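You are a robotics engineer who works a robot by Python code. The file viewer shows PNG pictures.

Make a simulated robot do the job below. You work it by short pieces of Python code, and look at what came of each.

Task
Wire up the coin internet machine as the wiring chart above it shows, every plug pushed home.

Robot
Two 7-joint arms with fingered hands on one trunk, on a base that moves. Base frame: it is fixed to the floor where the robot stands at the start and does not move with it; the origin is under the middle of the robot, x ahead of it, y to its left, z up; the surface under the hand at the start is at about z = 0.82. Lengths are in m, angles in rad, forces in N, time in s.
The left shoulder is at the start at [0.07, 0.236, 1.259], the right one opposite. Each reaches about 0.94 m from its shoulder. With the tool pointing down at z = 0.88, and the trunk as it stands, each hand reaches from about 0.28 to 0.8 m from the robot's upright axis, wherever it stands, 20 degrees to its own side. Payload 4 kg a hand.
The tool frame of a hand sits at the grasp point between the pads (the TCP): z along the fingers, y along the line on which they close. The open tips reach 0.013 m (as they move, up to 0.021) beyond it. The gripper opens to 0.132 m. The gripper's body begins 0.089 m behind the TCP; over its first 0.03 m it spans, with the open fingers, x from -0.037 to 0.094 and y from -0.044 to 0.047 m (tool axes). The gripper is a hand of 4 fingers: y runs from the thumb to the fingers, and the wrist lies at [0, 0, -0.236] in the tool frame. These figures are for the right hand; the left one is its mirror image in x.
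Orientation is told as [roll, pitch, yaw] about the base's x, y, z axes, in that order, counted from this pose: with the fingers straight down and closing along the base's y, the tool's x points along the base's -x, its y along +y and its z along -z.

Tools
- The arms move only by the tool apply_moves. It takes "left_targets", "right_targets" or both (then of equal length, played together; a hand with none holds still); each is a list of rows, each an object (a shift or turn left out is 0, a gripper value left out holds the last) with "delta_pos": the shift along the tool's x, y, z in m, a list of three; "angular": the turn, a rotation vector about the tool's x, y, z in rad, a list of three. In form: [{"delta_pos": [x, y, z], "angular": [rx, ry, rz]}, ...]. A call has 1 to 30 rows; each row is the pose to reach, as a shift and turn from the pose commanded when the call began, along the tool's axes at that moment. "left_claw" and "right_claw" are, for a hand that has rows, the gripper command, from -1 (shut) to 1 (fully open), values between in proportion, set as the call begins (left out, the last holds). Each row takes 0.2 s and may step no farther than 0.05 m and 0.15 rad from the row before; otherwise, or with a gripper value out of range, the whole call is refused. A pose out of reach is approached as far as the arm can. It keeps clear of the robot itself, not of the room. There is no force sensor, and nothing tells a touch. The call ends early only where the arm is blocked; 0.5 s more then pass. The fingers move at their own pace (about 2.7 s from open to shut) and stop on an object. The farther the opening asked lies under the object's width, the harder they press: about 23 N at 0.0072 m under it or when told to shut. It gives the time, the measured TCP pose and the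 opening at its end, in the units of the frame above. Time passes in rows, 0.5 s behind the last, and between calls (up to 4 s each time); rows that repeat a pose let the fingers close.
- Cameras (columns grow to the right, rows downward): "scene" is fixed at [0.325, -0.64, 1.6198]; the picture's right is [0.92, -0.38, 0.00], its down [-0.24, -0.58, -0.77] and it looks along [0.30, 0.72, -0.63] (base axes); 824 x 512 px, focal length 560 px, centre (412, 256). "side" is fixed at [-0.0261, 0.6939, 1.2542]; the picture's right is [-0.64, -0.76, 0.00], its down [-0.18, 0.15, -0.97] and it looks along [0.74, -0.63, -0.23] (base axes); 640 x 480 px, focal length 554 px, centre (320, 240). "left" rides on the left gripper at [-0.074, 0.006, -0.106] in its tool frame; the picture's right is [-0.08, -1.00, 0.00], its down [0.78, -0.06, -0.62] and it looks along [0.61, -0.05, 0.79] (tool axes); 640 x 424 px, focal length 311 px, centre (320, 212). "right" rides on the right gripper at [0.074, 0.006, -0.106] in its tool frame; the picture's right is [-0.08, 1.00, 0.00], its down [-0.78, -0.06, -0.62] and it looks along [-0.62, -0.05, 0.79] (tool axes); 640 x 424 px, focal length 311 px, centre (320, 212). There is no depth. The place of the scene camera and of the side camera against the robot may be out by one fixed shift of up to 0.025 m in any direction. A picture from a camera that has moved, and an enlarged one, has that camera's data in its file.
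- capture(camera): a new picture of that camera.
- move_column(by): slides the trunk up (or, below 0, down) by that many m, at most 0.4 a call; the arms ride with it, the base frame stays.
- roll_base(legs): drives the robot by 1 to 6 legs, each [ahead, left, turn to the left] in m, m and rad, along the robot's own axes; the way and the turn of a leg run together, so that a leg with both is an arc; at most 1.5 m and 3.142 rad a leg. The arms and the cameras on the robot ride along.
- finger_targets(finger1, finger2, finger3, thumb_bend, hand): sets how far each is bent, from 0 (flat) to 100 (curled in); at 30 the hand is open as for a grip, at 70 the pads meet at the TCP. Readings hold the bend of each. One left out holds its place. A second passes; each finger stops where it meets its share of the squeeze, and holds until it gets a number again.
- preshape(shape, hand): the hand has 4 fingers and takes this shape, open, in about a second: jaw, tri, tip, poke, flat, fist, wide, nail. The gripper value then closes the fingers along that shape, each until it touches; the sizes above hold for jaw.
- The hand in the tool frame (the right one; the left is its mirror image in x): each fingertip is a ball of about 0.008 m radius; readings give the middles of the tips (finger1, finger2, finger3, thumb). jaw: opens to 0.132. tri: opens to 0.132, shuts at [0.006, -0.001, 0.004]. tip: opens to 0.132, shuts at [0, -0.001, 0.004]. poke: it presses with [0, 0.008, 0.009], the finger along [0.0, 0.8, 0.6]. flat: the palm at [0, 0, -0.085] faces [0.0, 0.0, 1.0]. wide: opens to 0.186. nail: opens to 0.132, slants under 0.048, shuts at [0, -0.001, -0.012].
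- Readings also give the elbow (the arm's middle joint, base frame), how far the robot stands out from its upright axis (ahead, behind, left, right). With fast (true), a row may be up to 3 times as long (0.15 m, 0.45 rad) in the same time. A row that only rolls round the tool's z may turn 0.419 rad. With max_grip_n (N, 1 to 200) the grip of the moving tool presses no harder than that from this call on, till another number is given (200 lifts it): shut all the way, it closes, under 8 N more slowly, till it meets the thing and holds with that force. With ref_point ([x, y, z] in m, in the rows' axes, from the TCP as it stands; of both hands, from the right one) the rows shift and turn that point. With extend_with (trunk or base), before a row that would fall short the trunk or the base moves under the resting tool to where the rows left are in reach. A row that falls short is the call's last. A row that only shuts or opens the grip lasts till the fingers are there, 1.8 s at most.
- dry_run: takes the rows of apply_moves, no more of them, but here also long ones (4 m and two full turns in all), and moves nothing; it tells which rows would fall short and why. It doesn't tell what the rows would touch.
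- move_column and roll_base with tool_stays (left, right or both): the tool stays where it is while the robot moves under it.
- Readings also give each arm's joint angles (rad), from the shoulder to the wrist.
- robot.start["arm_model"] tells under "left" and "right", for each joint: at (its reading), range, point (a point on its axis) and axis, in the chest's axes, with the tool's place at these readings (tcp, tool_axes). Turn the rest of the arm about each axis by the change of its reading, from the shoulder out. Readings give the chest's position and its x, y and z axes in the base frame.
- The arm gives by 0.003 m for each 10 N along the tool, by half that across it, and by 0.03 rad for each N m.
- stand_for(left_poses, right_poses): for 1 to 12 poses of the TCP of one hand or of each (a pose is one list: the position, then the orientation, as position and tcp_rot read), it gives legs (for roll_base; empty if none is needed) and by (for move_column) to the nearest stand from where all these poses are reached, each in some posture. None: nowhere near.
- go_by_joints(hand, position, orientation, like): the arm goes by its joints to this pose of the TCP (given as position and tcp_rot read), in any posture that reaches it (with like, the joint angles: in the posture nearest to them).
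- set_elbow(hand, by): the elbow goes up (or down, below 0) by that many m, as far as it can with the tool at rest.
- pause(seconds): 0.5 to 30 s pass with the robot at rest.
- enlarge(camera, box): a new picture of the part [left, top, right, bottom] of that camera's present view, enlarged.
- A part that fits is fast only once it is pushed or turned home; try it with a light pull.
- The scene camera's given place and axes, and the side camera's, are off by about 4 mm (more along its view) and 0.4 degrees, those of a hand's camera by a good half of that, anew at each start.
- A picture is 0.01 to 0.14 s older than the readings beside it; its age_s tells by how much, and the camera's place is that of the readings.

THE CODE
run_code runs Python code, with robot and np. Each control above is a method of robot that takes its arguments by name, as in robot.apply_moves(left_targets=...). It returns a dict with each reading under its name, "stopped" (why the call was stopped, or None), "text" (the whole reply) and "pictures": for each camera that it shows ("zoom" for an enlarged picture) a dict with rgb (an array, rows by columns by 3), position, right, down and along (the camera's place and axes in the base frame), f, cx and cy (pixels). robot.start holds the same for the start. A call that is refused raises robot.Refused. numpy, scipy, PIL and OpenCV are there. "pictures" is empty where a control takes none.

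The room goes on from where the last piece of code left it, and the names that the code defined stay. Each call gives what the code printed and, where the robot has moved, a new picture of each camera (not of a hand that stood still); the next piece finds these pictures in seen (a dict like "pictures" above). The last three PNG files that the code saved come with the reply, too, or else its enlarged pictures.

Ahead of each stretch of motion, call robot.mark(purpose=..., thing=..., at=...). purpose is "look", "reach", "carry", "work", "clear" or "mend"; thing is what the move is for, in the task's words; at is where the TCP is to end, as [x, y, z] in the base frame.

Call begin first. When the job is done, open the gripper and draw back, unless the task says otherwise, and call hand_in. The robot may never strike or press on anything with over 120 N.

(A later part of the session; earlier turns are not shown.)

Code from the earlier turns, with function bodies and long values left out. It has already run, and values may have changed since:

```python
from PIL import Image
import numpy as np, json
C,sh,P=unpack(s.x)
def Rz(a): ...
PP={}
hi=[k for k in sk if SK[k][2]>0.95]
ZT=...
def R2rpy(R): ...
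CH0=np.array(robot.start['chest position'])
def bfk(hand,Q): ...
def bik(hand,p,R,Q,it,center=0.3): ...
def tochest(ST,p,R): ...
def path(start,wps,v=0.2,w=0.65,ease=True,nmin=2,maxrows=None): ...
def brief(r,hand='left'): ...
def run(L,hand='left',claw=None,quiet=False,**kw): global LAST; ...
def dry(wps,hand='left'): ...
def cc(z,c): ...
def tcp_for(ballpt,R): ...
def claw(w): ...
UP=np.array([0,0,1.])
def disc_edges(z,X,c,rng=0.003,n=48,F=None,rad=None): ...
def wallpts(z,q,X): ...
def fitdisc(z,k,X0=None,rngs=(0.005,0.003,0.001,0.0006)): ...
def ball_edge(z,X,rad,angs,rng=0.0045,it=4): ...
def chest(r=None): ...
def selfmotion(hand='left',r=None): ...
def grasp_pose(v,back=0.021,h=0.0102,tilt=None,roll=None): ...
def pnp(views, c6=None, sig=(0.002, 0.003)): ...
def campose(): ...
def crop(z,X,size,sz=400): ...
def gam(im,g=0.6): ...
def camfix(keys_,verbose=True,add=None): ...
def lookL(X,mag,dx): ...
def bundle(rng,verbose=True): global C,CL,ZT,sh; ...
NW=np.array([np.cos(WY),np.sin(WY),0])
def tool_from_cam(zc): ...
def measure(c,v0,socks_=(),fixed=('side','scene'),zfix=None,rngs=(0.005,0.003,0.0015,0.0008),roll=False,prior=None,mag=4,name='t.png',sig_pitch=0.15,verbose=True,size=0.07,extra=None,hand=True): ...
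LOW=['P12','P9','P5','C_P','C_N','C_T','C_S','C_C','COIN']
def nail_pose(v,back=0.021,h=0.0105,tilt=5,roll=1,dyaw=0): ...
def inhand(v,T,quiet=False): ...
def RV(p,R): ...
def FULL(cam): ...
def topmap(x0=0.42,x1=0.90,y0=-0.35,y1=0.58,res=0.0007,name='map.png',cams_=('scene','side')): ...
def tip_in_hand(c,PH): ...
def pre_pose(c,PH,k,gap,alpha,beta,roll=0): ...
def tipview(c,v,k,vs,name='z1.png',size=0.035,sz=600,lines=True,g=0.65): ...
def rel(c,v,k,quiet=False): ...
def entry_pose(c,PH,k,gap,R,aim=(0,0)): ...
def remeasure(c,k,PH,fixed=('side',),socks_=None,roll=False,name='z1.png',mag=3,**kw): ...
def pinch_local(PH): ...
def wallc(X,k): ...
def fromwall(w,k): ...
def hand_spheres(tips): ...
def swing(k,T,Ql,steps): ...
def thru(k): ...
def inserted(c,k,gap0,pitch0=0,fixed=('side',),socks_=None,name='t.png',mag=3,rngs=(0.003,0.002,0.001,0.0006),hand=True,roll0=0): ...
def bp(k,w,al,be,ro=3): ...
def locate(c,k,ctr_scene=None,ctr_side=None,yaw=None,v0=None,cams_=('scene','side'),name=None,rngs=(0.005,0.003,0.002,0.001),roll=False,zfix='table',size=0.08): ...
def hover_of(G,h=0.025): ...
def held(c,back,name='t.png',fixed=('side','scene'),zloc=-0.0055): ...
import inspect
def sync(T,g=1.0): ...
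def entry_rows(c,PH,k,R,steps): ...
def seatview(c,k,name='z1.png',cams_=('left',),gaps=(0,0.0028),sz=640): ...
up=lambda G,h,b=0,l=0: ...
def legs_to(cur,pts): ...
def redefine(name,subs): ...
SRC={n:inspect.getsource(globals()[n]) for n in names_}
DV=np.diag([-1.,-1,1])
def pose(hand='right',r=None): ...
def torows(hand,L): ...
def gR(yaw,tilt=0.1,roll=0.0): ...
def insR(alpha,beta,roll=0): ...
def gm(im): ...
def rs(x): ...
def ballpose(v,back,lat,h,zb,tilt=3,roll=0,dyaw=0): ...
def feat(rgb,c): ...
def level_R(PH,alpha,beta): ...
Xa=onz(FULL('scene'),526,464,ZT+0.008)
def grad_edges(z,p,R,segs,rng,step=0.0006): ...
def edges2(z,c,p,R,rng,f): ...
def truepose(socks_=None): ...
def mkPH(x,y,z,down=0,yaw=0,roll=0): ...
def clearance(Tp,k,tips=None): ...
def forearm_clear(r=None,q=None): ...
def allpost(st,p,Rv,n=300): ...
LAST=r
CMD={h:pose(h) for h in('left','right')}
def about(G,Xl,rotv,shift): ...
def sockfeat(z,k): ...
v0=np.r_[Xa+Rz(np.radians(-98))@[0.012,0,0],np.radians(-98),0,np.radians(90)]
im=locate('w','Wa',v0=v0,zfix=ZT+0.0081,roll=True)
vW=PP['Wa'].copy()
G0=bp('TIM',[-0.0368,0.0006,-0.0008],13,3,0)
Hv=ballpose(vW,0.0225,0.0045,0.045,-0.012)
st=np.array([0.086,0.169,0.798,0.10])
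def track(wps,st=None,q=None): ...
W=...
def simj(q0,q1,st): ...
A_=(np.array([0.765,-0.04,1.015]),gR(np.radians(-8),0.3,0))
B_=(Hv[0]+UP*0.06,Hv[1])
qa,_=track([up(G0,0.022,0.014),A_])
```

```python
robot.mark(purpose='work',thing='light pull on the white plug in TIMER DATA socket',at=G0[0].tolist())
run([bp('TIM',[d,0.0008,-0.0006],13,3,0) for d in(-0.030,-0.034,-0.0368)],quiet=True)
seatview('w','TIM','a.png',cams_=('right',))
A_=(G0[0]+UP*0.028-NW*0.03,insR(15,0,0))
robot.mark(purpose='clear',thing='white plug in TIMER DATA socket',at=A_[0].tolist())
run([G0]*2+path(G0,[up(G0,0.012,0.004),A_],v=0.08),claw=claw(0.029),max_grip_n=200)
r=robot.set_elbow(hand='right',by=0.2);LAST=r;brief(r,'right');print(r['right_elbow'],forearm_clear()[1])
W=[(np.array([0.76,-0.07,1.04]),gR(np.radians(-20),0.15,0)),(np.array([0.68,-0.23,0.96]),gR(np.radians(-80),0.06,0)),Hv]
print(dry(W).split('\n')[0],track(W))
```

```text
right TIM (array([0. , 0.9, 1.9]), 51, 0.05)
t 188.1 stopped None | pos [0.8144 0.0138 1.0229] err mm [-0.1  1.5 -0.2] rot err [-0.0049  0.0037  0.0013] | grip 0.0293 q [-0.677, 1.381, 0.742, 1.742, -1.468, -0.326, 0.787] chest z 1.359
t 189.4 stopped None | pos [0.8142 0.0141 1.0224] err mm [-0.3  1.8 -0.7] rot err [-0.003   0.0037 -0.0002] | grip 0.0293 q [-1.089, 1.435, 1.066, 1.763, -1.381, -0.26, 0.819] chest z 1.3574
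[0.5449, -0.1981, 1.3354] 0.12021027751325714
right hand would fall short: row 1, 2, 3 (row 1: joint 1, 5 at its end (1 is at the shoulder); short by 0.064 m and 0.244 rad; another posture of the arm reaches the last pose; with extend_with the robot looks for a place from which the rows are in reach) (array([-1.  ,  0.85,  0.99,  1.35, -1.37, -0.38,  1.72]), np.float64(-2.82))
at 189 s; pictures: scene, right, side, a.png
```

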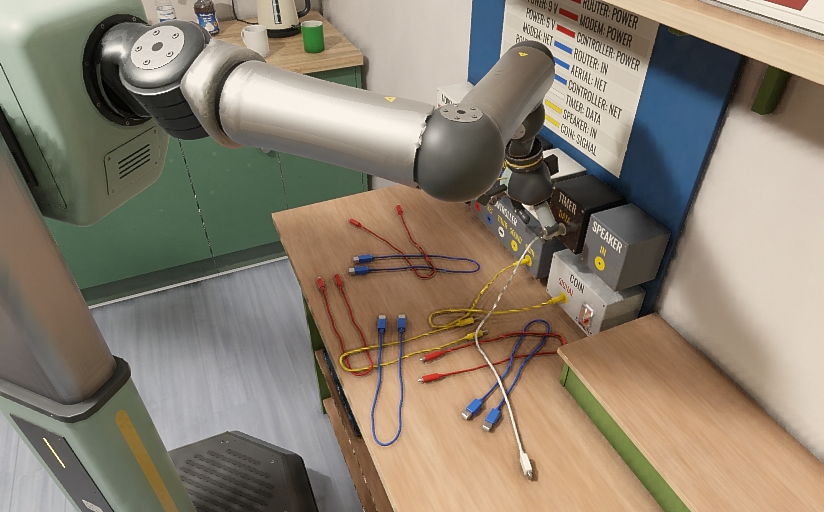

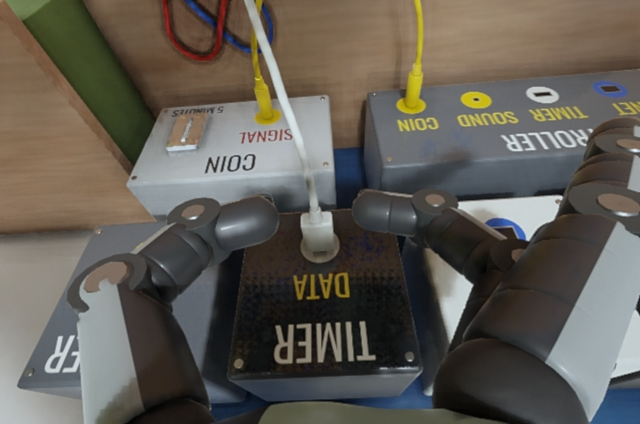

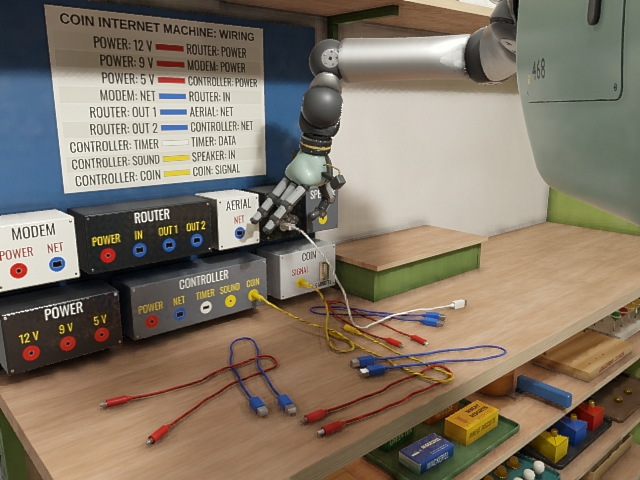

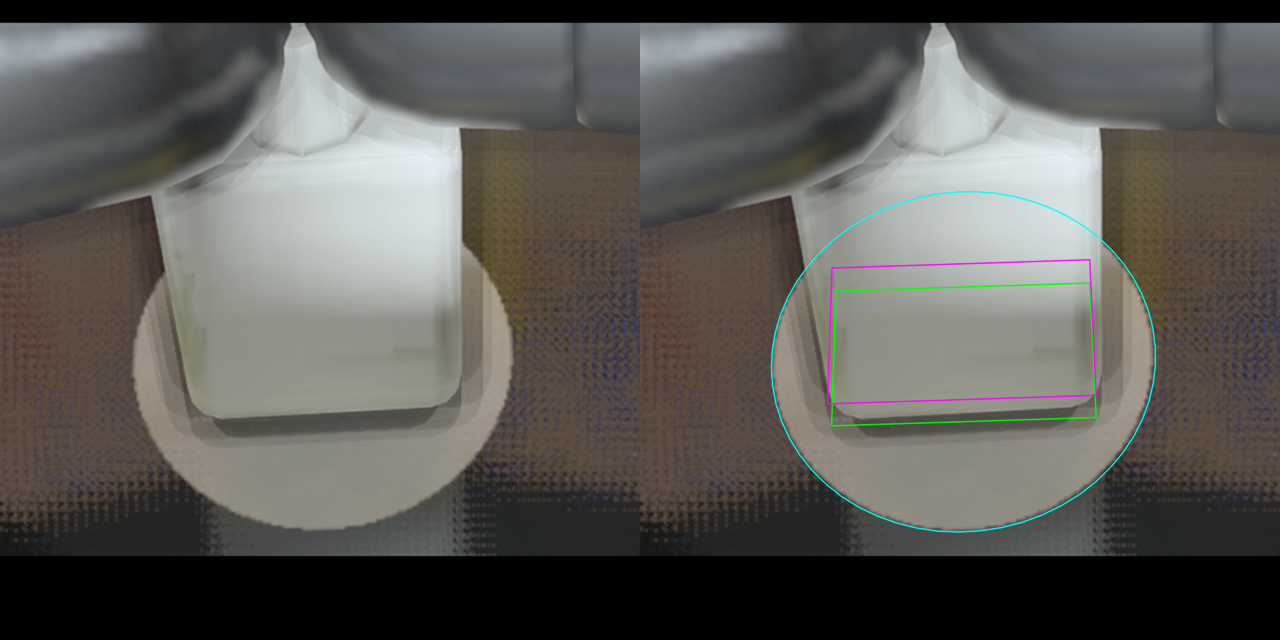

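```python
def jpath(q0,q1,st,n=15):
    Q=np.array(q0)+np.outer(np.linspace(0,1,n),np.array(q1)-np.array(q0));p_,Rt,_,pt=bfk('right',Q);ch=np.array([st[0],st[1],CH0[2]+st[3]]);Rb=Rz(st[2])
    X=ch+p_@Rb.T;F=X+(Rb@Rt)@np.array([0,0.11,-0.01]);return X,F
res=[]
for p1 in([0.74,-0.1,1.0],[0.70,-0.14,0.99],[0.68,-0.2,0.98],[0.70,-0.2,1.0]):
    for yw,tl,ro in((-20,0.3,0),(-30,0.45,0),(-45,0.45,0),(-45,0.6,0),(-60,0.45,0)):
        A1=(np.array(p1),gR(np.radians(yw),tl,ro));qa,m=track([A1])
        if m<0: continue
        for p2 in([0.65,-0.28,0.93],[0.63,-0.28,0.97]):
            B_=(np.array(p2),Hv[1]);qb=bik('right',*tochest(st[None],B_[0],B_[1]@DV),np.array([[0.9,1.87,-2.1,1.53,-0.43,0.23,2.37]]),20,center=0)[0][0]
            X,F=jpath(qa,qb,st);print(p1,yw,tl,m,p2,'min z %.3f max y %.3f max x %.3f | spare min z %.3f max x %.3f'%(X[:,2].min(),X[:,1].max(),X[:,0].max(),F[:,2].min(),F[:,0].max()))
```

```text
at 189 s; pictures: none, as the robot has not moved
```

```python
for p1 in([0.76,-0.08,0.99],[0.72,-0.14,0.97],[0.70,-0.18,0.95],[0.68,-0.2,0.94],[0.60,-0.2,0.96]):
    for yw,tl in((-15,0.3),(-30,0.45),(-45,0.6),(-60,0.3)):
        A1=(np.array(p1),gR(np.radians(yw),tl,0));qa,m=track([A1]);t_=dry([A1]).split('\n')[0][:30]
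        B_=(np.array([0.65,-0.28,0.95]),Hv[1]);qb=bik('right',*tochest(st[None],B_[0],B_[1]@DV),np.array([[0.9,1.87,-2.1,1.53,-0.43,0.23,2.37]]),20,center=0)[0][0]
        X,F=jpath(qa,qb,st);print(p1,yw,tl,m,t_,'min z %.3f max y %.3f max x %.3f | spare min z %.3f max x %.3f'%(X[:,2].min(),X[:,1].max(),X[:,0].max(),F[:,2].min(),F[:,0].max()))
```

```text
[0.76, -0.08, 0.99] -15 0.3 -0.02 every row is in reach min z 0.928 max y 0.067 max x 0.761 | spare min z 0.944 max x 0.846
[0.76, -0.08, 0.99] -30 0.45 -0.1 every row is in reach min z 0.924 max y 0.046 max x 0.763 | spare min z 0.938 max x 0.846
[0.76, -0.08, 0.99] -45 0.6 -0.97 right hand would fall short: r min z 0.940 max y -0.002 max x 0.777 | spare min z 0.955 max x 0.859
[0.76, -0.08, 0.99] -60 0.3 -1.04 right hand would fall short: r min z 0.950 max y 0.011 max x 0.784 | spare min z 0.960 max x 0.878
[0.72, -0.14, 0.97] -15 0.3 -0.02 every row is in reach min z 0.898 max y 0.094 max x 0.740 | spare min z 0.919 max x 0.835
[0.72, -0.14, 0.97] -30 0.45 0.0 every row is in reach min z 0.892 max y 0.090 max x 0.736 | spare min z 0.912 max x 0.834
[0.72, -0.14, 0.97] -45 0.6 -0.3 right hand would fall short: r min z 0.889 max y 0.017 max x 0.732 | spare min z 0.901 max x 0.833
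[0.72, -0.14, 0.97] -60 0.3 -1.04 right hand would fall short: r min z 0.915 max y 0.034 max x 0.753 | spare min z 0.930 max x 0.855
[0.7, -0.18, 0.95] -15 0.3 0.0 every row is in reach min z 0.889 max y 0.116 max x 0.742 | spare min z 0.916 max x 0.836
[0.7, -0.18, 0.95] -30 0.45 0.0 every row is in reach min z 0.881 max y 0.124 max x 0.738 | spare min z 0.908 max x 0.835
[0.7, -0.18, 0.95] -45 0.6 0.0 every row is in reach min z 0.870 max y 0.068 max x 0.736 | spare min z 0.891 max x 0.835
[0.7, -0.18, 0.95] -60 0.3 -0.45 right hand would fall short: r min z 0.888 max y 0.031 max x 0.744 | spare min z 0.901 max x 0.847
[0.68, -0.2, 0.94] -15 0.3 0.0 every row is in reach min z 0.881 max y 0.129 max x 0.739 | spare min z 0.910 max x 0.833
[0.68, -0.2, 0.94] -30 0.45 0.0 every row is in reach min z 0.876 max y 0.149 max x 0.736 | spare min z 0.905 max x 0.832
[0.68, -0.2, 0.94] -45 0.6 0.0 every row is in reach min z 0.863 max y 0.113 max x 0.734 | spare min z 0.891 max x 0.834
[0.68, -0.2, 0.94] -60 0.3 -0.24 right hand would fall short: r min z 0.873 max y 0.042 max x 0.738 | spare min z 0.887 max x 0.840
[0.6, -0.2, 0.96] -15 0.3 -0.16 every row is in reach min z 0.875 max y 0.181 max x 0.709 | spare min z 0.897 max x 0.813
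[0.6, -0.2, 0.96] -30 0.45 -0.15 every row is in reach min z 0.870 max y 0.202 max x 0.708 | spare min z 0.892 max x 0.812
[0.6, -0.2, 0.96] -45 0.6 -0.37 right hand would fall short: r min z 0.853 max y 0.155 max x 0.704 | spare min z 0.873 max x 0.810
[0.6, -0.2, 0.96] -60 0.3 -2.23 right hand would fall short: r min z 0.888 max y 0.133 max x 0.715 | spare min z 0.902 max x 0.819
at 189 s; pictures: scene, side
```

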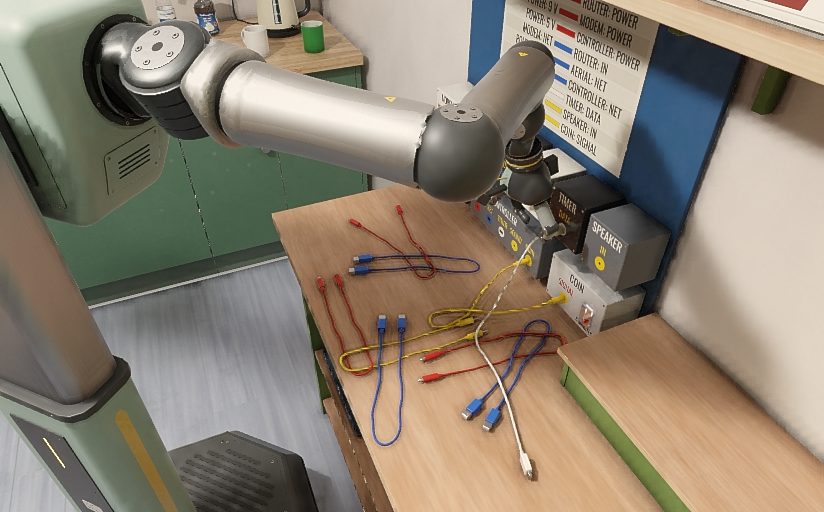

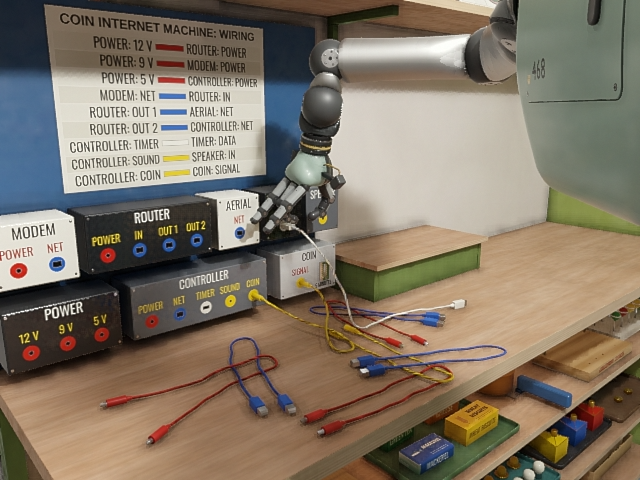

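```python
Q,m,cl,el=allpost(st,*Hv,n=400);o=np.argsort(Q[:,2]);last=None
for i in o:
    if last is None or abs(Q[i,2]-last)>0.25: print(np.round(Q[i],2),np.round(el[i],2));last=Q[i,2]
qa=LAST['right_joint angles']
for p2,yw in(([0.66,-0.2,1.08],-60),([0.62,-0.25,1.05],-90),([0.68,-0.12,1.1],-30)):
    B_=(np.array(p2),gR(np.radians(yw),0.05,0));qb=bik('right',*tochest(st[None],B_[0],B_[1]@DV),np.array([[0.9,1.87,-2.1,1.53,-0.43,0.23,2.0]]),20,center=0)[0][0];print(np.round(qb,2));simj(qa,qb,st)
```

```text
[ 1.86  2.16 -2.24  1.41 -1.14 -0.14  1.87] [ 0.4  -0.27  1.29]
[ 0.74  1.87 -1.94  1.53 -0.44  0.22  2.36] [ 0.5  -0.23  1.41]
[ 0.29  1.85 -1.68  1.54 -0.24  0.26  2.49] [ 0.53 -0.2   1.42]
[-0.2   1.85 -1.38  1.55 -0.03  0.27  2.64] [ 0.56 -0.17  1.42]
[-0.72  1.91 -1.1   1.54  0.23  0.26  2.81] [ 0.59 -0.13  1.42]
[-1.15  0.92  0.93  1.38 -1.25 -0.24  1.8 ] [ 0.39 -0.27  1.26]
[-0.18  0.38  1.19  1.43  1.04 -1.86 -1.2 ] [ 0.38 -0.09  1.05]
[-0.04  0.27  1.48  1.55  0.06 -1.79 -0.52] [ 0.38 -0.04  1.03]
[ 2.97  1.29  1.75  1.55 -0.05  0.27  2.63] [ 0.56 -0.18  1.42]
[2.51 1.25 2.   1.55 0.17 0.27 2.78] [ 0.58 -0.14  1.42]
[ 0.74  2.32 -1.3   1.96 -1.01  0.29  1.66]
tcp [0.813 0.011 1.025] z [ 0.26  0.01 -0.97] elbow [ 0.54 -0.2   1.34] j5 [ 0.75 -0.    1.33]
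tcp [0.802 0.057 1.018] z [ 0.22  0.04 -0.97] elbow [ 0.56 -0.18  1.35] j5 [0.75 0.04 1.33]
tcp [0.793 0.084 1.019] z [ 0.19  0.04 -0.98] elbow [ 0.58 -0.16  1.36] j5 [0.74 0.07 1.33]
tcp [0.787 0.089 1.025] z [ 0.18  0.02 -0.98] elbow [ 0.58 -0.15  1.39] j5 [0.74 0.08 1.34]
tcp [0.785 0.076 1.036] z [ 0.18 -0.03 -0.98] elbow [ 0.58 -0.14  1.42] j5 [0.73 0.08 1.35]
tcp [0.785 0.046 1.051] z [ 0.17 -0.07 -0.98] elbow [ 0.57 -0.15  1.45] j5 [0.73 0.07 1.36]
tcp [0.781 0.002 1.068] z [ 0.17 -0.12 -0.98] elbow [ 0.55 -0.15  1.48] j5 [0.72 0.04 1.37]
tcp [ 0.77  -0.052  1.084] z [ 0.15 -0.15 -0.98] elbow [ 0.53 -0.17  1.51] j5 [0.72 0.   1.39]
tcp [ 0.747 -0.108  1.094] z [ 0.12 -0.16 -0.98] elbow [ 0.49 -0.19  1.52] j5 [ 0.7  -0.05  1.4 ]
tcp [ 0.71  -0.161  1.094] z [ 0.07 -0.12 -0.99] elbow [ 0.45 -0.22  1.53] j5 [ 0.68 -0.11  1.4 ]
tcp [ 0.66 -0.2   1.08] z [ 0.02 -0.04 -1.  ] elbow [ 0.4  -0.24  1.52] j5 [ 0.64 -0.17  1.39]
[ 0.82  2.37 -1.51  1.94 -0.95  0.26  2.06]
tcp [0.813 0.011 1.025] z [ 0.26  0.01 -0.97] elbow [ 0.54 -0.2   1.34] j5 [ 0.75 -0.    1.33]
tcp [0.802 0.056 1.015] z [ 0.22  0.03 -0.98] elbow [ 0.56 -0.18  1.35] j5 [0.75 0.04 1.32]
tcp [0.793 0.079 1.013] z [ 0.2   0.02 -0.98] elbow [ 0.58 -0.16  1.37] j5 [0.74 0.07 1.32]
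tcp [0.789 0.079 1.018] z [ 0.19 -0.01 -0.98] elbow [ 0.58 -0.15  1.39] j5 [0.74 0.08 1.33]
tcp [0.789 0.058 1.029] z [ 0.18 -0.06 -0.98] elbow [ 0.58 -0.14  1.43] j5 [0.73 0.08 1.34]
tcp [0.789 0.018 1.044] z [ 0.18 -0.12 -0.98] elbow [ 0.57 -0.15  1.46] j5 [0.73 0.06 1.35]
tcp [ 0.784 -0.036  1.061] z [ 0.17 -0.17 -0.97] elbow [ 0.55 -0.16  1.49] j5 [0.73 0.02 1.37]
tcp [ 0.767 -0.099  1.077] z [ 0.15 -0.2  -0.97] elbow [ 0.51 -0.18  1.51] j5 [ 0.71 -0.03  1.38]
tcp [ 0.735 -0.162  1.083] z [ 0.11 -0.2  -0.97] elbow [ 0.47 -0.2   1.53] j5 [ 0.69 -0.09  1.39]
tcp [ 0.685 -0.216  1.075] z [ 0.05 -0.15 -0.99] elbow [ 0.43 -0.23  1.53] j5 [ 0.66 -0.16  1.38]
tcp [ 0.62 -0.25  1.05] z [ 0.   -0.05 -1.  ] elbow [ 0.38 -0.25  1.51] j5 [ 0.61 -0.22  1.36]
[ 0.69  2.25 -1.08  2.05 -1.1   0.28  1.34]
tcp [0.813 0.011 1.025] z [ 0.26  0.01 -0.97] elbow [ 0.54 -0.2   1.34] j5 [ 0.75 -0.    1.33]
tcp [0.802 0.059 1.023] z [ 0.23  0.05 -0.97] elbow [ 0.56 -0.18  1.34] j5 [0.74 0.03 1.33]
tcp [0.791 0.09  1.027] z [ 0.2   0.06 -0.98] elbow [ 0.58 -0.16  1.36] j5 [0.74 0.07 1.34]
tcp [0.783 0.102 1.036] z [ 0.19  0.05 -0.98] elbow [ 0.58 -0.15  1.39] j5 [0.73 0.08 1.35]
tcp [0.778 0.098 1.048] z [ 0.18  0.02 -0.98] elbow [ 0.58 -0.15  1.41] j5 [0.72 0.09 1.36]
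tcp [0.774 0.079 1.062] z [ 0.18 -0.02 -0.98] elbow [ 0.57 -0.15  1.44] j5 [0.72 0.09 1.37]
tcp [0.769 0.047 1.077] z [ 0.17 -0.06 -0.98] elbow [ 0.56 -0.15  1.47] j5 [0.71 0.07 1.39]
tcp [0.76  0.006 1.092] z [ 0.16 -0.09 -0.98] elbow [ 0.54 -0.17  1.49] j5 [0.7  0.04 1.4 ]
tcp [ 0.743 -0.04   1.103] z [ 0.13 -0.1  -0.99] elbow [ 0.5  -0.19  1.51] j5 [ 0.69 -0.    1.41]
tcp [ 0.717 -0.084  1.106] z [ 0.09 -0.08 -0.99] elbow [ 0.47 -0.21  1.52] j5 [ 0.67 -0.05  1.41]
tcp [ 0.68 -0.12  1.1 ] z [ 0.04 -0.02 -1.  ] elbow [ 0.43 -0.23  1.52] j5 [ 0.65 -0.1   1.41]
at 189 s; pictures: none, as the robot has not moved
```

```python
B_=(np.array([0.63,-0.21,1.055]),gR(np.radians(-38),0.05,0));qb=bik('right',*tochest(st[None],B_[0],B_[1]@DV),np.array([[0.9,1.87,-2.1,1.53,-0.43,0.23,1.4]]),20,center=0)[0][0]
X,F=jpath(qa,qb,st,21);print(np.round(qb,2),X[:,2].min(),X[:,0].max(),F[:,0].max(),F[:,2].min())
if F[:,0].max()<0.835 and X[:,2].min()>1.008:
    robot.mark(purpose='reach',thing='white lead, second plug',at=Hv[0].tolist())
    r=robot.go_by_joints(hand='right',position=B_[0].tolist(),orientation=R2rpy(B_[1]@DV).tolist(),like=qb.tolist());LAST=r;CMD['right']=B_;brief(r,'right')
    W=[(Hv[0]+UP*0.06+[0,0.008,0],gR(vW[3]+0.12,0.05,0)),Hv];t_=dry(W);print(t_)
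    if t_.startswith('every'):
        run(path(CMD['right'],W,v=0.2,w=0.7))
        v,T,vs=measure('w',vW,(),('side','scene'),zfix=ZT+0.0081,mag=3,roll=True,rngs=(0.004,0.002,0.001))
```

```text
[ 0.79  2.37 -1.45  2.03 -0.91  0.23  1.26] 1.0154512689062307 0.813232345769868 0.8082003038264346 1.0262603903735106
t 194.6 stopped None | pos [ 0.6318 -0.211   1.0492] err mm [ 1.8 -1.  -5.8] rot err [ 0.0239 -0.081   0.0004] | grip 0.0293 q [-1.18, 0.7, 1.25, 1.866, -1.48, -0.34, 0.904] chest z 1.4625
every row is in reach
right fingertips at the last pose, as now bent (base frame): [[0.758, -0.28, 0.864], [0.675, -0.285, 0.864], [0.747, -0.325, 0.864], [0.63, -0.274, 0.865]]
t 198.0 stopped None | pos [ 0.6524 -0.2806  0.8548] err mm [-1.1 -0.3  1.7] rot err [-0.0012  0.0023  0.0005] | grip 0.0293 q [-0.752, 0.822, 0.709, 1.059, -1.134, -0.41, 1.489] chest z 1.4625
plug [ 0.6429 -0.3004  0.8282] [-103.8   -0.4   91.9] [('right', 168, 0.16), ('side', 27, 0.12), ('scene', 46, 0.3)] sockets []
tcp [ 0.6526 -0.2842  0.8577] vs cmd mm [-0.9 -3.9  4.6] [-0.0041  0.003   0.0014]
at 198 s; pictures: scene, right, side, t.png
```

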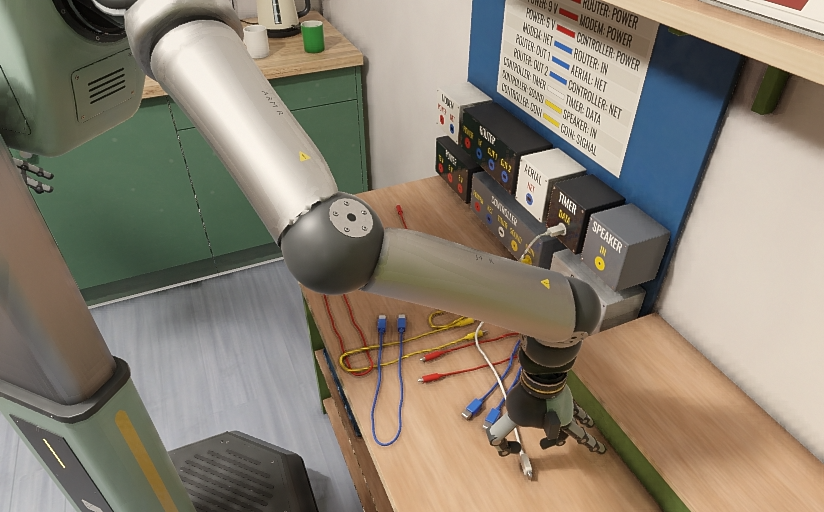

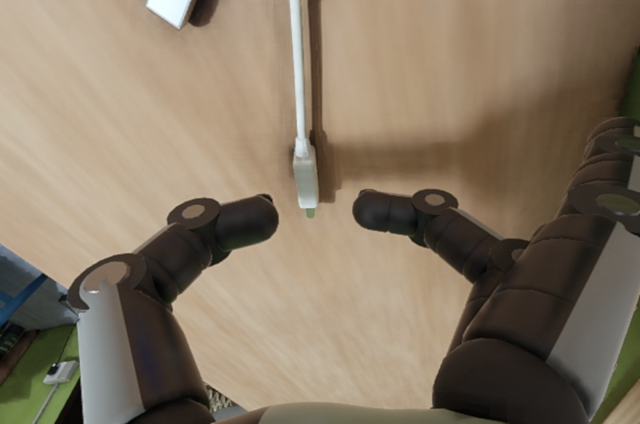

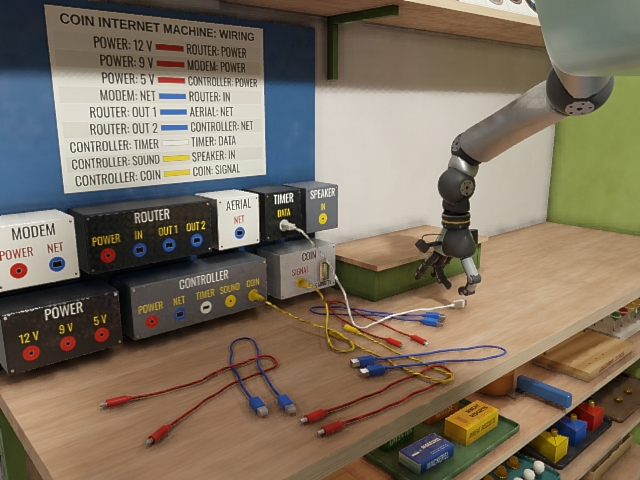

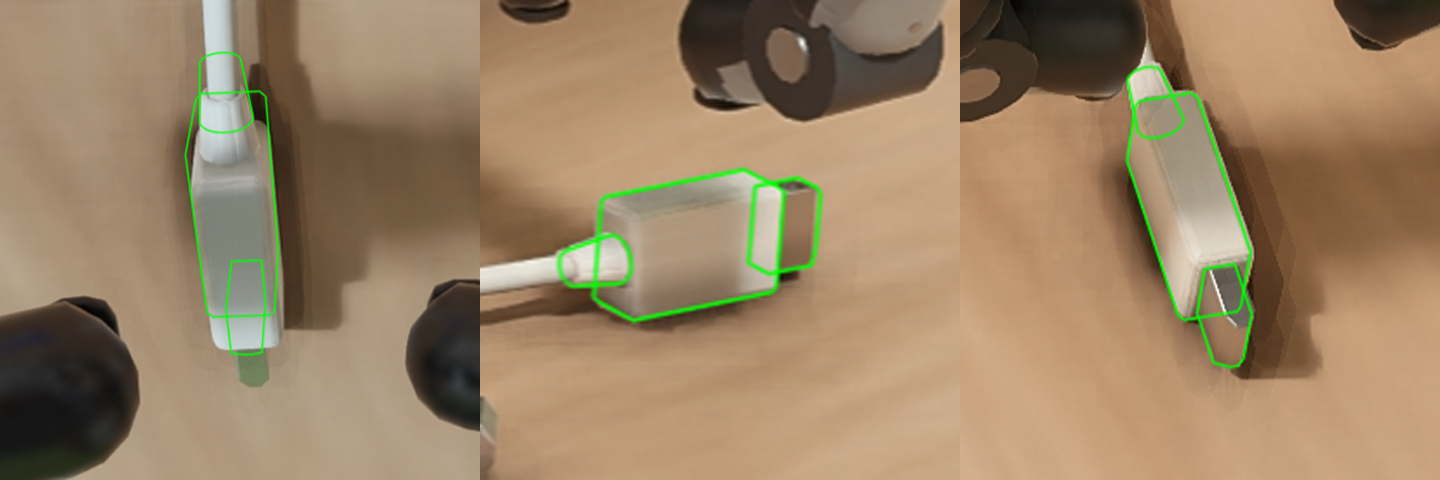

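```python
SRC['edges2']=inspect.getsource(edges2);redefine('edges2',[("if c in'bw' and z['cam']=='right':","if c in'bw' and z['cam']=='right' and R[2,2]>0.7:")])
v,T,vs=measure('w',vW,(),('side','scene'),zfix=ZT+0.0081,mag=3,roll=True,rngs=(0.003,0.002,0.001));inhand(v,T)
```

```text
plug [ 0.6426 -0.2999  0.8284] [-103.5    0.4   88.2] [('right', 110, 0.13), ('side', 30, 0.21), ('scene', 41, 0.32)] sockets []
tcp [ 0.6527 -0.2809  0.8542] vs cmd mm [-0.8 -0.6  1.1] [-0.002   0.0027  0.0005]
in hand: shoulder [19.4  5.6 26.9] axis at pinch (y,z) mm [ 5.4 25.7] nose-down 3.5 yaw(to fingers) 0.7
at 198 s; pictures: t.png
```

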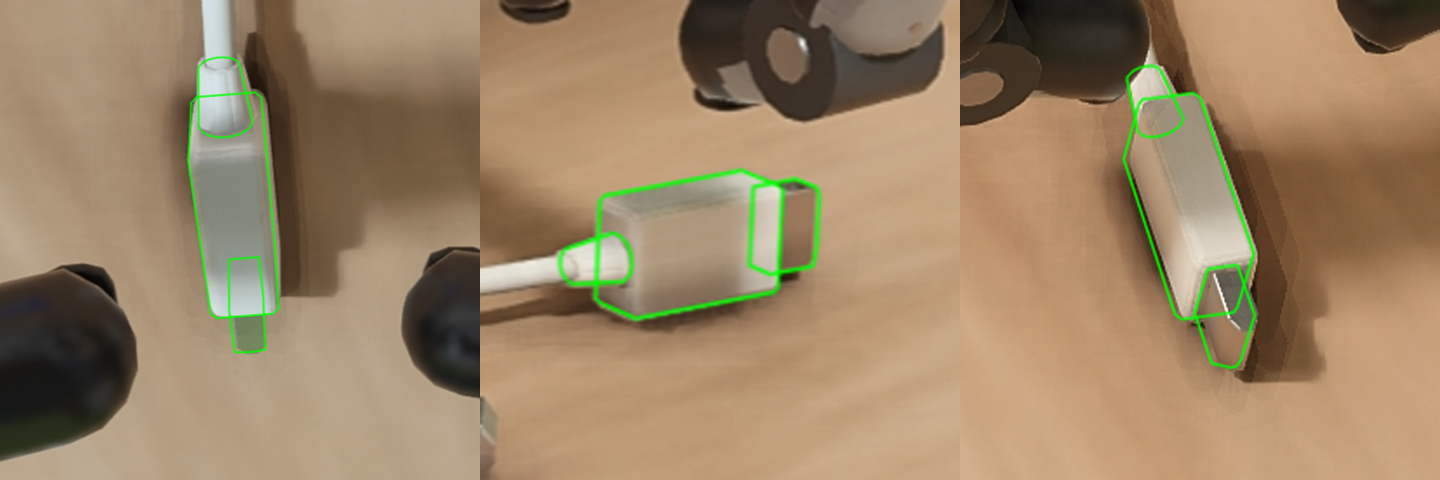

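```python
sync(T,0.8);vW=v.copy();vW[4:]=0
W=[ballpose(vW,0.021,0.007,0.0215,-0.012),ballpose(vW,0.021,0.0125,0.0205,-0.012),ballpose(vW,0.021,0.0185,0.0205,-0.012)]
robot.mark(purpose='work',thing='lay the second white plug flat',at=W[-1][0].tolist())
run(path(CMD['right'],W[:1],v=0.08,nmin=2)+W[1:])
l_=np.array([-np.sin(vW[3]),np.cos(vW[3]),0]);v0=vW.copy();v0[:3]+=l_*0.013;v0[2]=ZT+0.0048
v,T,vs=measure('w',v0,(),('side','scene'),zfix=ZT+0.0048,mag=3,roll=True,rngs=(0.003,0.002,0.001));inhand(v,T)
```

```text
t 200.2 stopped None | pos [ 0.6666 -0.2848  0.8277] err mm [ 0.3 -0.2 -0.9] rot err [-0.0048  0.0042  0.0037] | grip 0.0293 q [-0.62, 0.855, 0.597, 0.878, -1.073, -0.386, 1.401] chest z 1.4622
plug [ 0.6563 -0.304   0.8242] [-103.1    0.7   -0.5] [('right', 239, 0.11), ('side', 15, 0.31), ('scene', 45, 0.39)] sockets []
tcp [ 0.6668 -0.284   0.828 ] vs cmd mm [ 0.5  0.7 -0.5] [-0.0041  0.0035  0.0043]
in hand: shoulder [21.6  5.7  5.1] axis at pinch (y,z) mm [5.7 3.6] nose-down 4.0 yaw(to fingers) -0.1
at 200 s; pictures: scene, right, side, t.png
```

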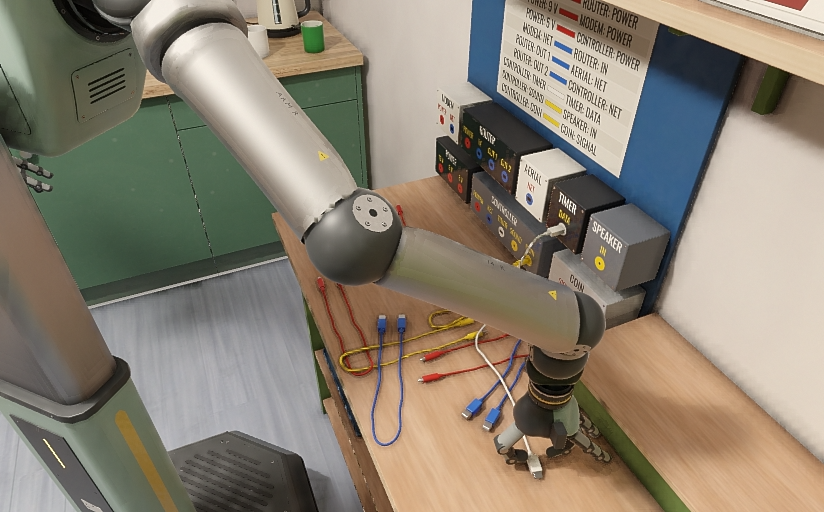

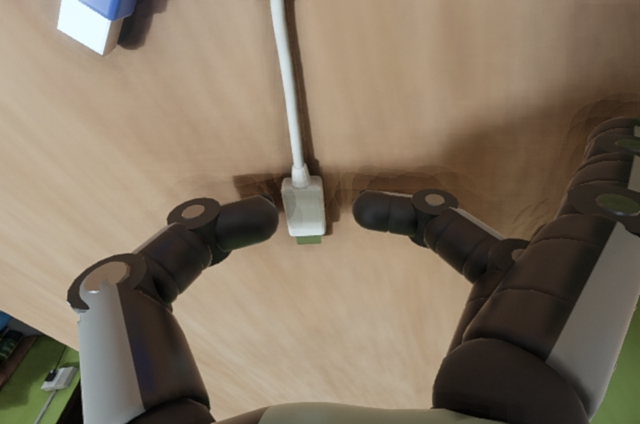

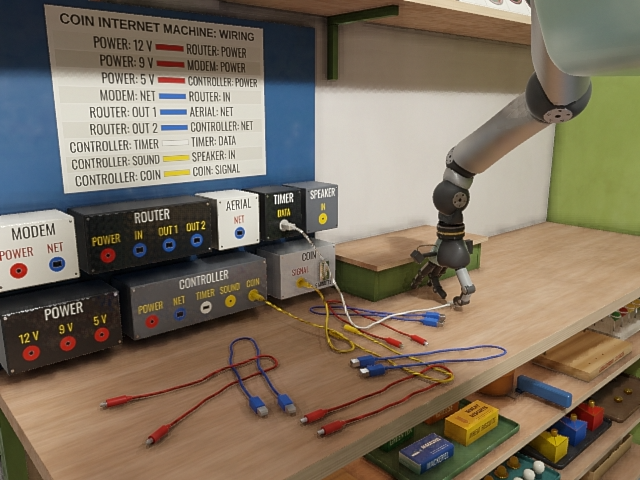

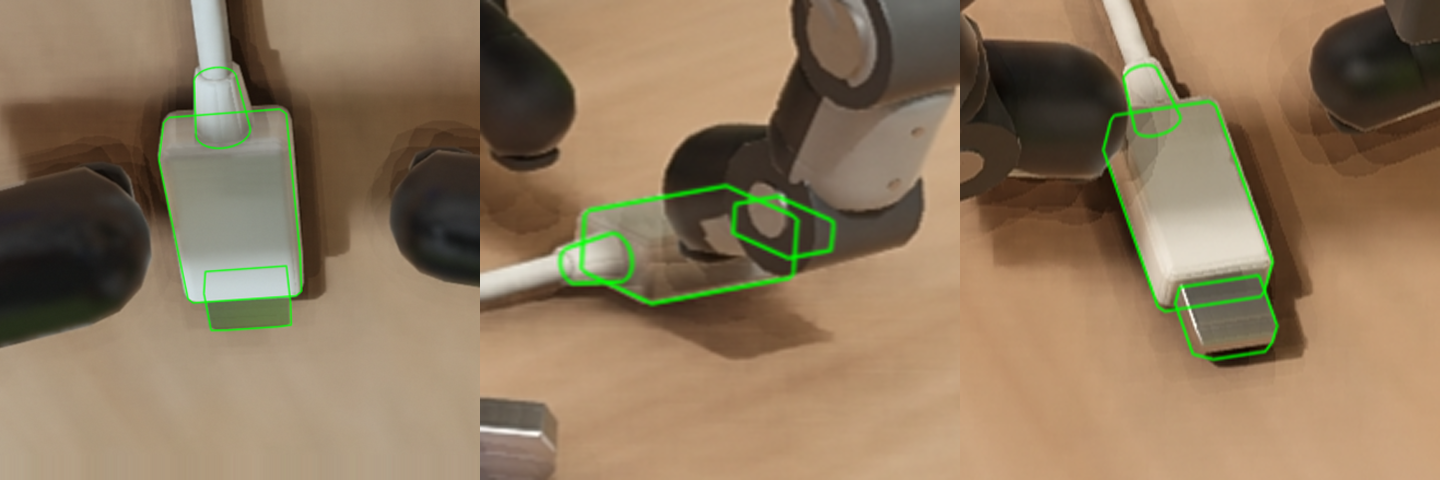

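```python
sync(T,0.6)
G=ballpose(v,0.0235,0.0,0.0098,-0.012,tilt=5.5)
robot.mark(purpose='reach',thing='white lead, second plug',at=G[0].tolist())
run([up(G,0.008),up(G,0.003),G],quiet=True)
run([G]*3,claw=-1,max_grip_n=5)
robot.mark(purpose='carry',thing='white lead, second plug, to CONTROLLER TIMER socket',at=(P['C_T']-NW*0.04).tolist())
run([up(G,h) for h in(0.005,0.012,0.02,0.03)])
print(LAST['right_fingertips'],LAST['right_bend'])
def held(c,back,name='t.png',fixed=('side','scene'),zloc=-0.006,down=3):
    Tn=truepose();PH=mkPH(back*1e3,1.4,zloc*1e3,down,0,0);v0=RV(Tn[0]+Tn[1]@PH[0],Tn[1]@PH[1])
    if c in'ry': v0[5]=0
    v,T,vs=measure(c,v0,LOW+hi,fixed,mag=3,rngs=(0.0025,0.0015,0.001,0.0006),sig_pitch=0.15,name=name,roll=c in'bw')
    return v,T,inhand(v,T)
v,T,PH=held('w',0.0235)
R=insR(7.5,4,-2);PRE=entry_pose('w',PH,'C_T',0.009,R)
W=[(np.array([0.655,-0.25,0.93]),gR(np.radians(-95),0.1,0)),(np.array([0.66,-0.10,1.0]),gR(np.radians(-55),0.12,0)),(np.array([0.68,0.09,1.0]),gR(np.radians(-15),0.13,0)),(np.array([0.77,0.195,0.90]),R),up(PRE,0.004,0.022),PRE]
print(dry(W),track(W))
```

```text
t 202.3 stopped None | pos [ 0.6624 -0.2809  0.8171] err mm [ 0.1  1.5 -0.8] rot err [ 0.0006 -0.0063 -0.0022] | grip 0.0137 q [-0.611, 0.836, 0.565, 0.902, -1.035, -0.431, 1.415] chest z 1.4622
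t 203.6 stopped None | pos [ 0.662  -0.2816  0.8481] err mm [-0.3  0.8  0.2] rot err [ 0.0006 -0.0063 -0.0022] | grip 0.0127 q [-0.705, 0.84, 0.658, 1.025, -1.108, -0.449, 1.494] chest z 1.4622
[[0.023, 0.0848, 0.0007], [0.0004, 0.0129, -0.0114], [-0.0224, 0.0865, -0.0003], [0.0003, -0.018, -0.0133]] [19.0, 72.0, 16.0, 54.0]
plug [ 0.6555 -0.3034  0.8548] [-103.1   -0.7    0.2] [('right', 182, 0.05), ('side', 10, 0.21), ('scene', 50, 0.2)] sockets []
tcp [ 0.6624 -0.2821  0.8474] vs cmd mm [ 0.   0.4 -0.5] [ 0.     -0.0066 -0.003 ]
in hand: shoulder [22.9  1.7 -5.2] axis at pinch (y,z) mm [ 1.8 -7.1] nose-down 4.7 yaw(to fingers) -0.2
every row is in reach
right fingertips at the last pose, as now bent (base frame): [[0.805, 0.283, 0.859], [0.832, 0.213, 0.876], [0.85, 0.289, 0.866], [0.835, 0.183, 0.879]] (array([-1.15,  2.52,  0.12,  1.31, -0.21,  0.19,  1.6 ]), np.float64(-5.44))
at 204 s; pictures: scene, right, side, t.png
```

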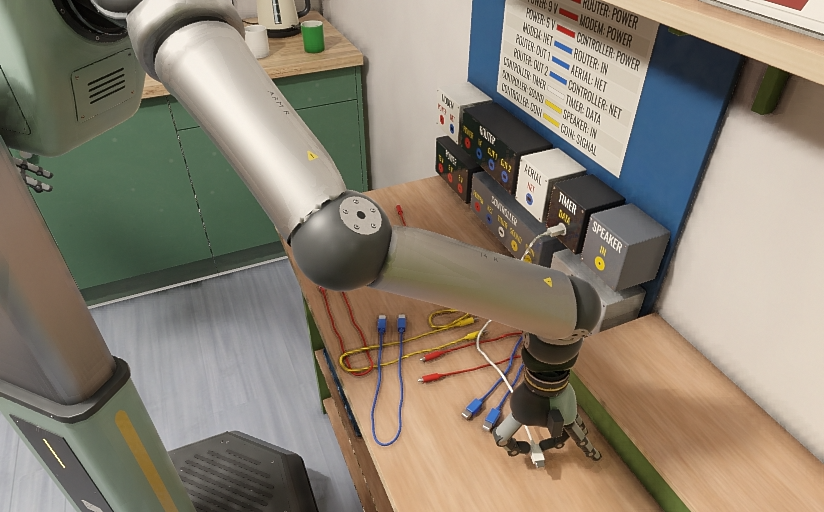

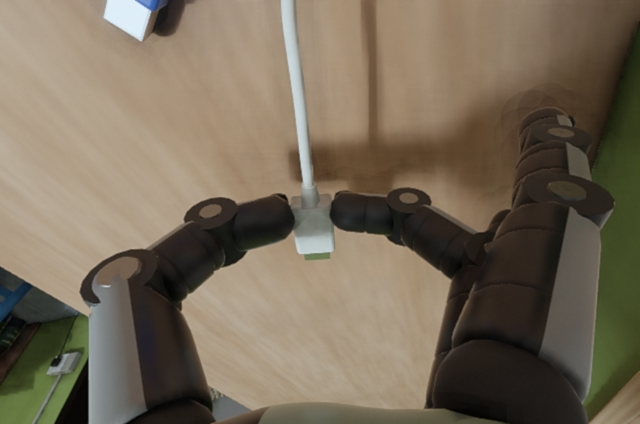

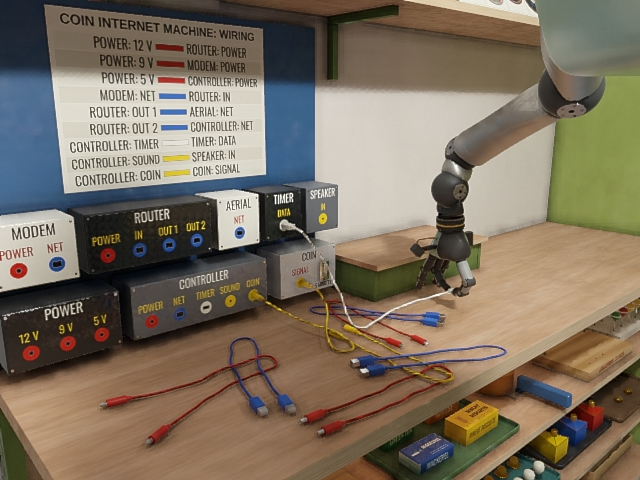

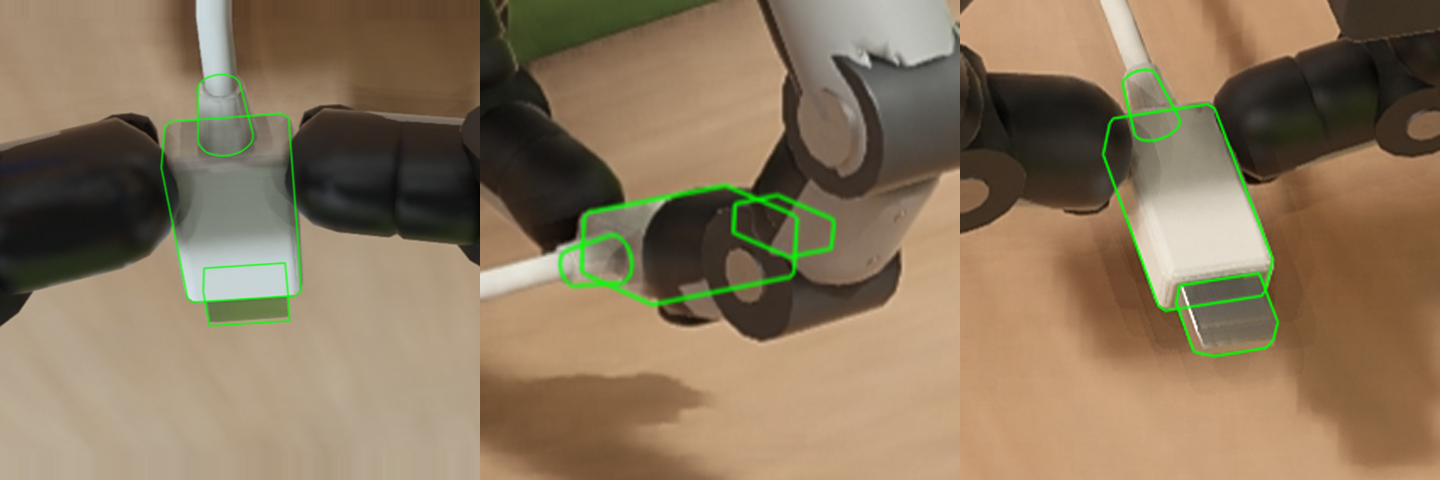

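```python
R=level_R(PH,7.5,4)[0];print(level_R(PH,7.5,4)[1]);R=insR(7.5,4,-0.8);PRE=entry_pose('w',PH,'C_T',0.009,R)
W=[(np.array([0.655,-0.25,0.925]),gR(np.radians(-95),0.1,0)),(np.array([0.67,-0.10,0.985]),gR(np.radians(-55),0.12,0)),(np.array([0.69,0.09,0.985]),gR(np.radians(-15),0.13,0)),(np.array([0.77,0.195,0.895]),R),up(PRE,0.003,0.02)]
L=path(CMD['right'],W,v=0.2,w=0.7)[:-1]+path(W[-1],[PRE],v=0.06,ease=False,nmin=3);print(len(L))
t_=dry(L[:30]);print(t_)
st=np.array([0.086,0.169,0.798,0.205]);Q,m,cl,el=allpost(st,*PRE);print(cl.min(),Q[:,0].min(),Q[:,0].max())
for i in np.argsort(Q[:,0])[::12]: print(np.round(Q[i],2),round(m[i],2))
```

```text
0.1817781359394133
22
every row is in reach
right fingertips at the last pose, as now bent (base frame): [[0.805, 0.283, 0.86], [0.832, 0.213, 0.876], [0.85, 0.289, 0.868], [0.835, 0.183, 0.878]]
0.11171882352875413 0.33803026388154084 1.4003176871462788
[ 0.34  0.29  0.4   1.06 -0.32 -1.35 -1.02] 0.59
[ 0.37  0.43  0.26  0.96 -0.76 -1.23 -0.52] 0.71
[ 0.41  0.52  0.1   0.9  -0.92 -1.11 -0.27] 0.54
[ 0.51  0.1   0.56  0.96  0.75 -1.24 -2.15] 0.4
[ 0.6   0.06  0.68  0.9   0.91 -1.13 -2.38] 0.36
[ 0.64  0.05  0.75  0.88  0.96 -1.07 -2.48] 0.35
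[ 0.8   0.82 -1.11  0.85 -1.02 -0.35  0.52] 0.44
[ 0.92  0.    1.36  0.83  1.07 -0.57 -3.  ] 0.0
[ 1.09  0.02  1.76  0.87  0.99 -0.26  3.  ] 0.0
[ 1.16  0.83 -1.93  0.95 -0.8   0.02  0.93] 0.63
[1.27 0.1  2.21 0.95 0.78 0.03 2.66] 0.35
[ 1.38  0.73 -2.51  1.03 -0.51  0.21  1.27] 0.06
[1.4  0.22 2.57 1.02 0.53 0.2  2.35] 0.0
[ 1.4   0.71 -2.57  1.03 -0.47  0.22  1.31] 0.0
at 204 s; pictures: scene, side
```

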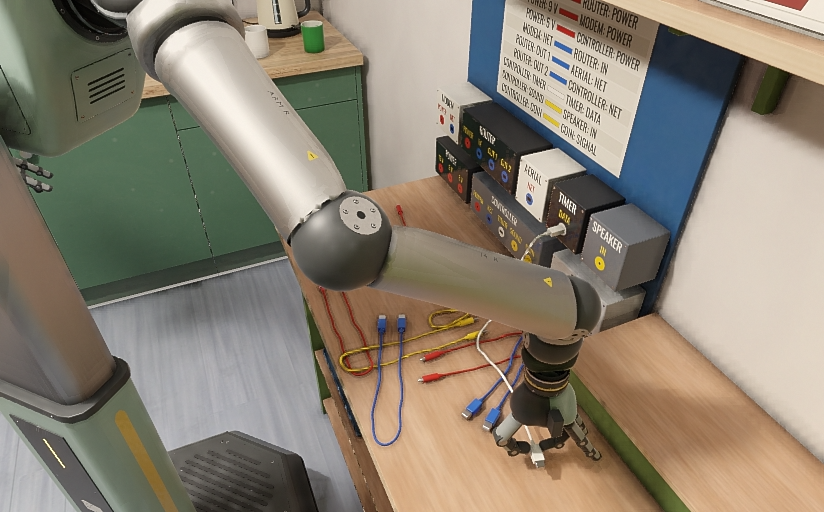

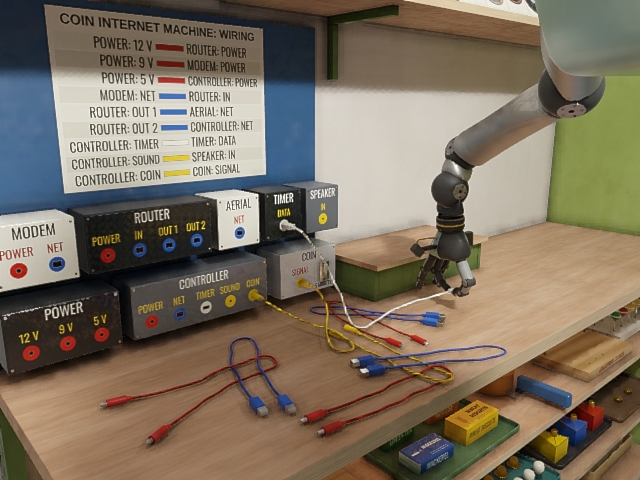

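```python
run(L)
v,T,PH=remeasure('w','C_T',PH,fixed=('side','scene'),roll=True,rngs=(0.0015,0.001,0.0006,0.0004))
```

```text
t 209.1 stopped None | pos [0.834  0.2001 0.8649] err mm [ 0.6 -0.8  1.7] rot err [ 0.0041 -0.0007 -0.0026] | grip 0.0127 q [0.658, 0.799, -0.759, 0.862, -1.068, -0.531, 0.363] chest z 1.4619
plug [0.857  0.1998 0.8732] [ 5.  -3.6 -2.5] [('right', 190, 0.1), ('side', 20, 0.11), ('scene', 18, 0.17)] sockets ['C_N', 'C_T']
tcp [0.8347 0.1994 0.865 ] vs cmd mm [ 1.2 -1.5  1.8] [ 0.0049 -0.0017 -0.0021]
in hand: shoulder [23.2  1.7 -5.1] axis at pinch (y,z) mm [ 1.6 -6.8] nose-down 4.1 yaw(to fingers) 0.2
tip gap 7.6  tip off (left,up) -2.36 1.49 | axis hits wall at (left,up) -1.87 1.97 | shoulder gap 17.5 | nose-up 3.6 left 3.7 roll -2.5
at 209 s; pictures: scene, right, side, z1.png
```

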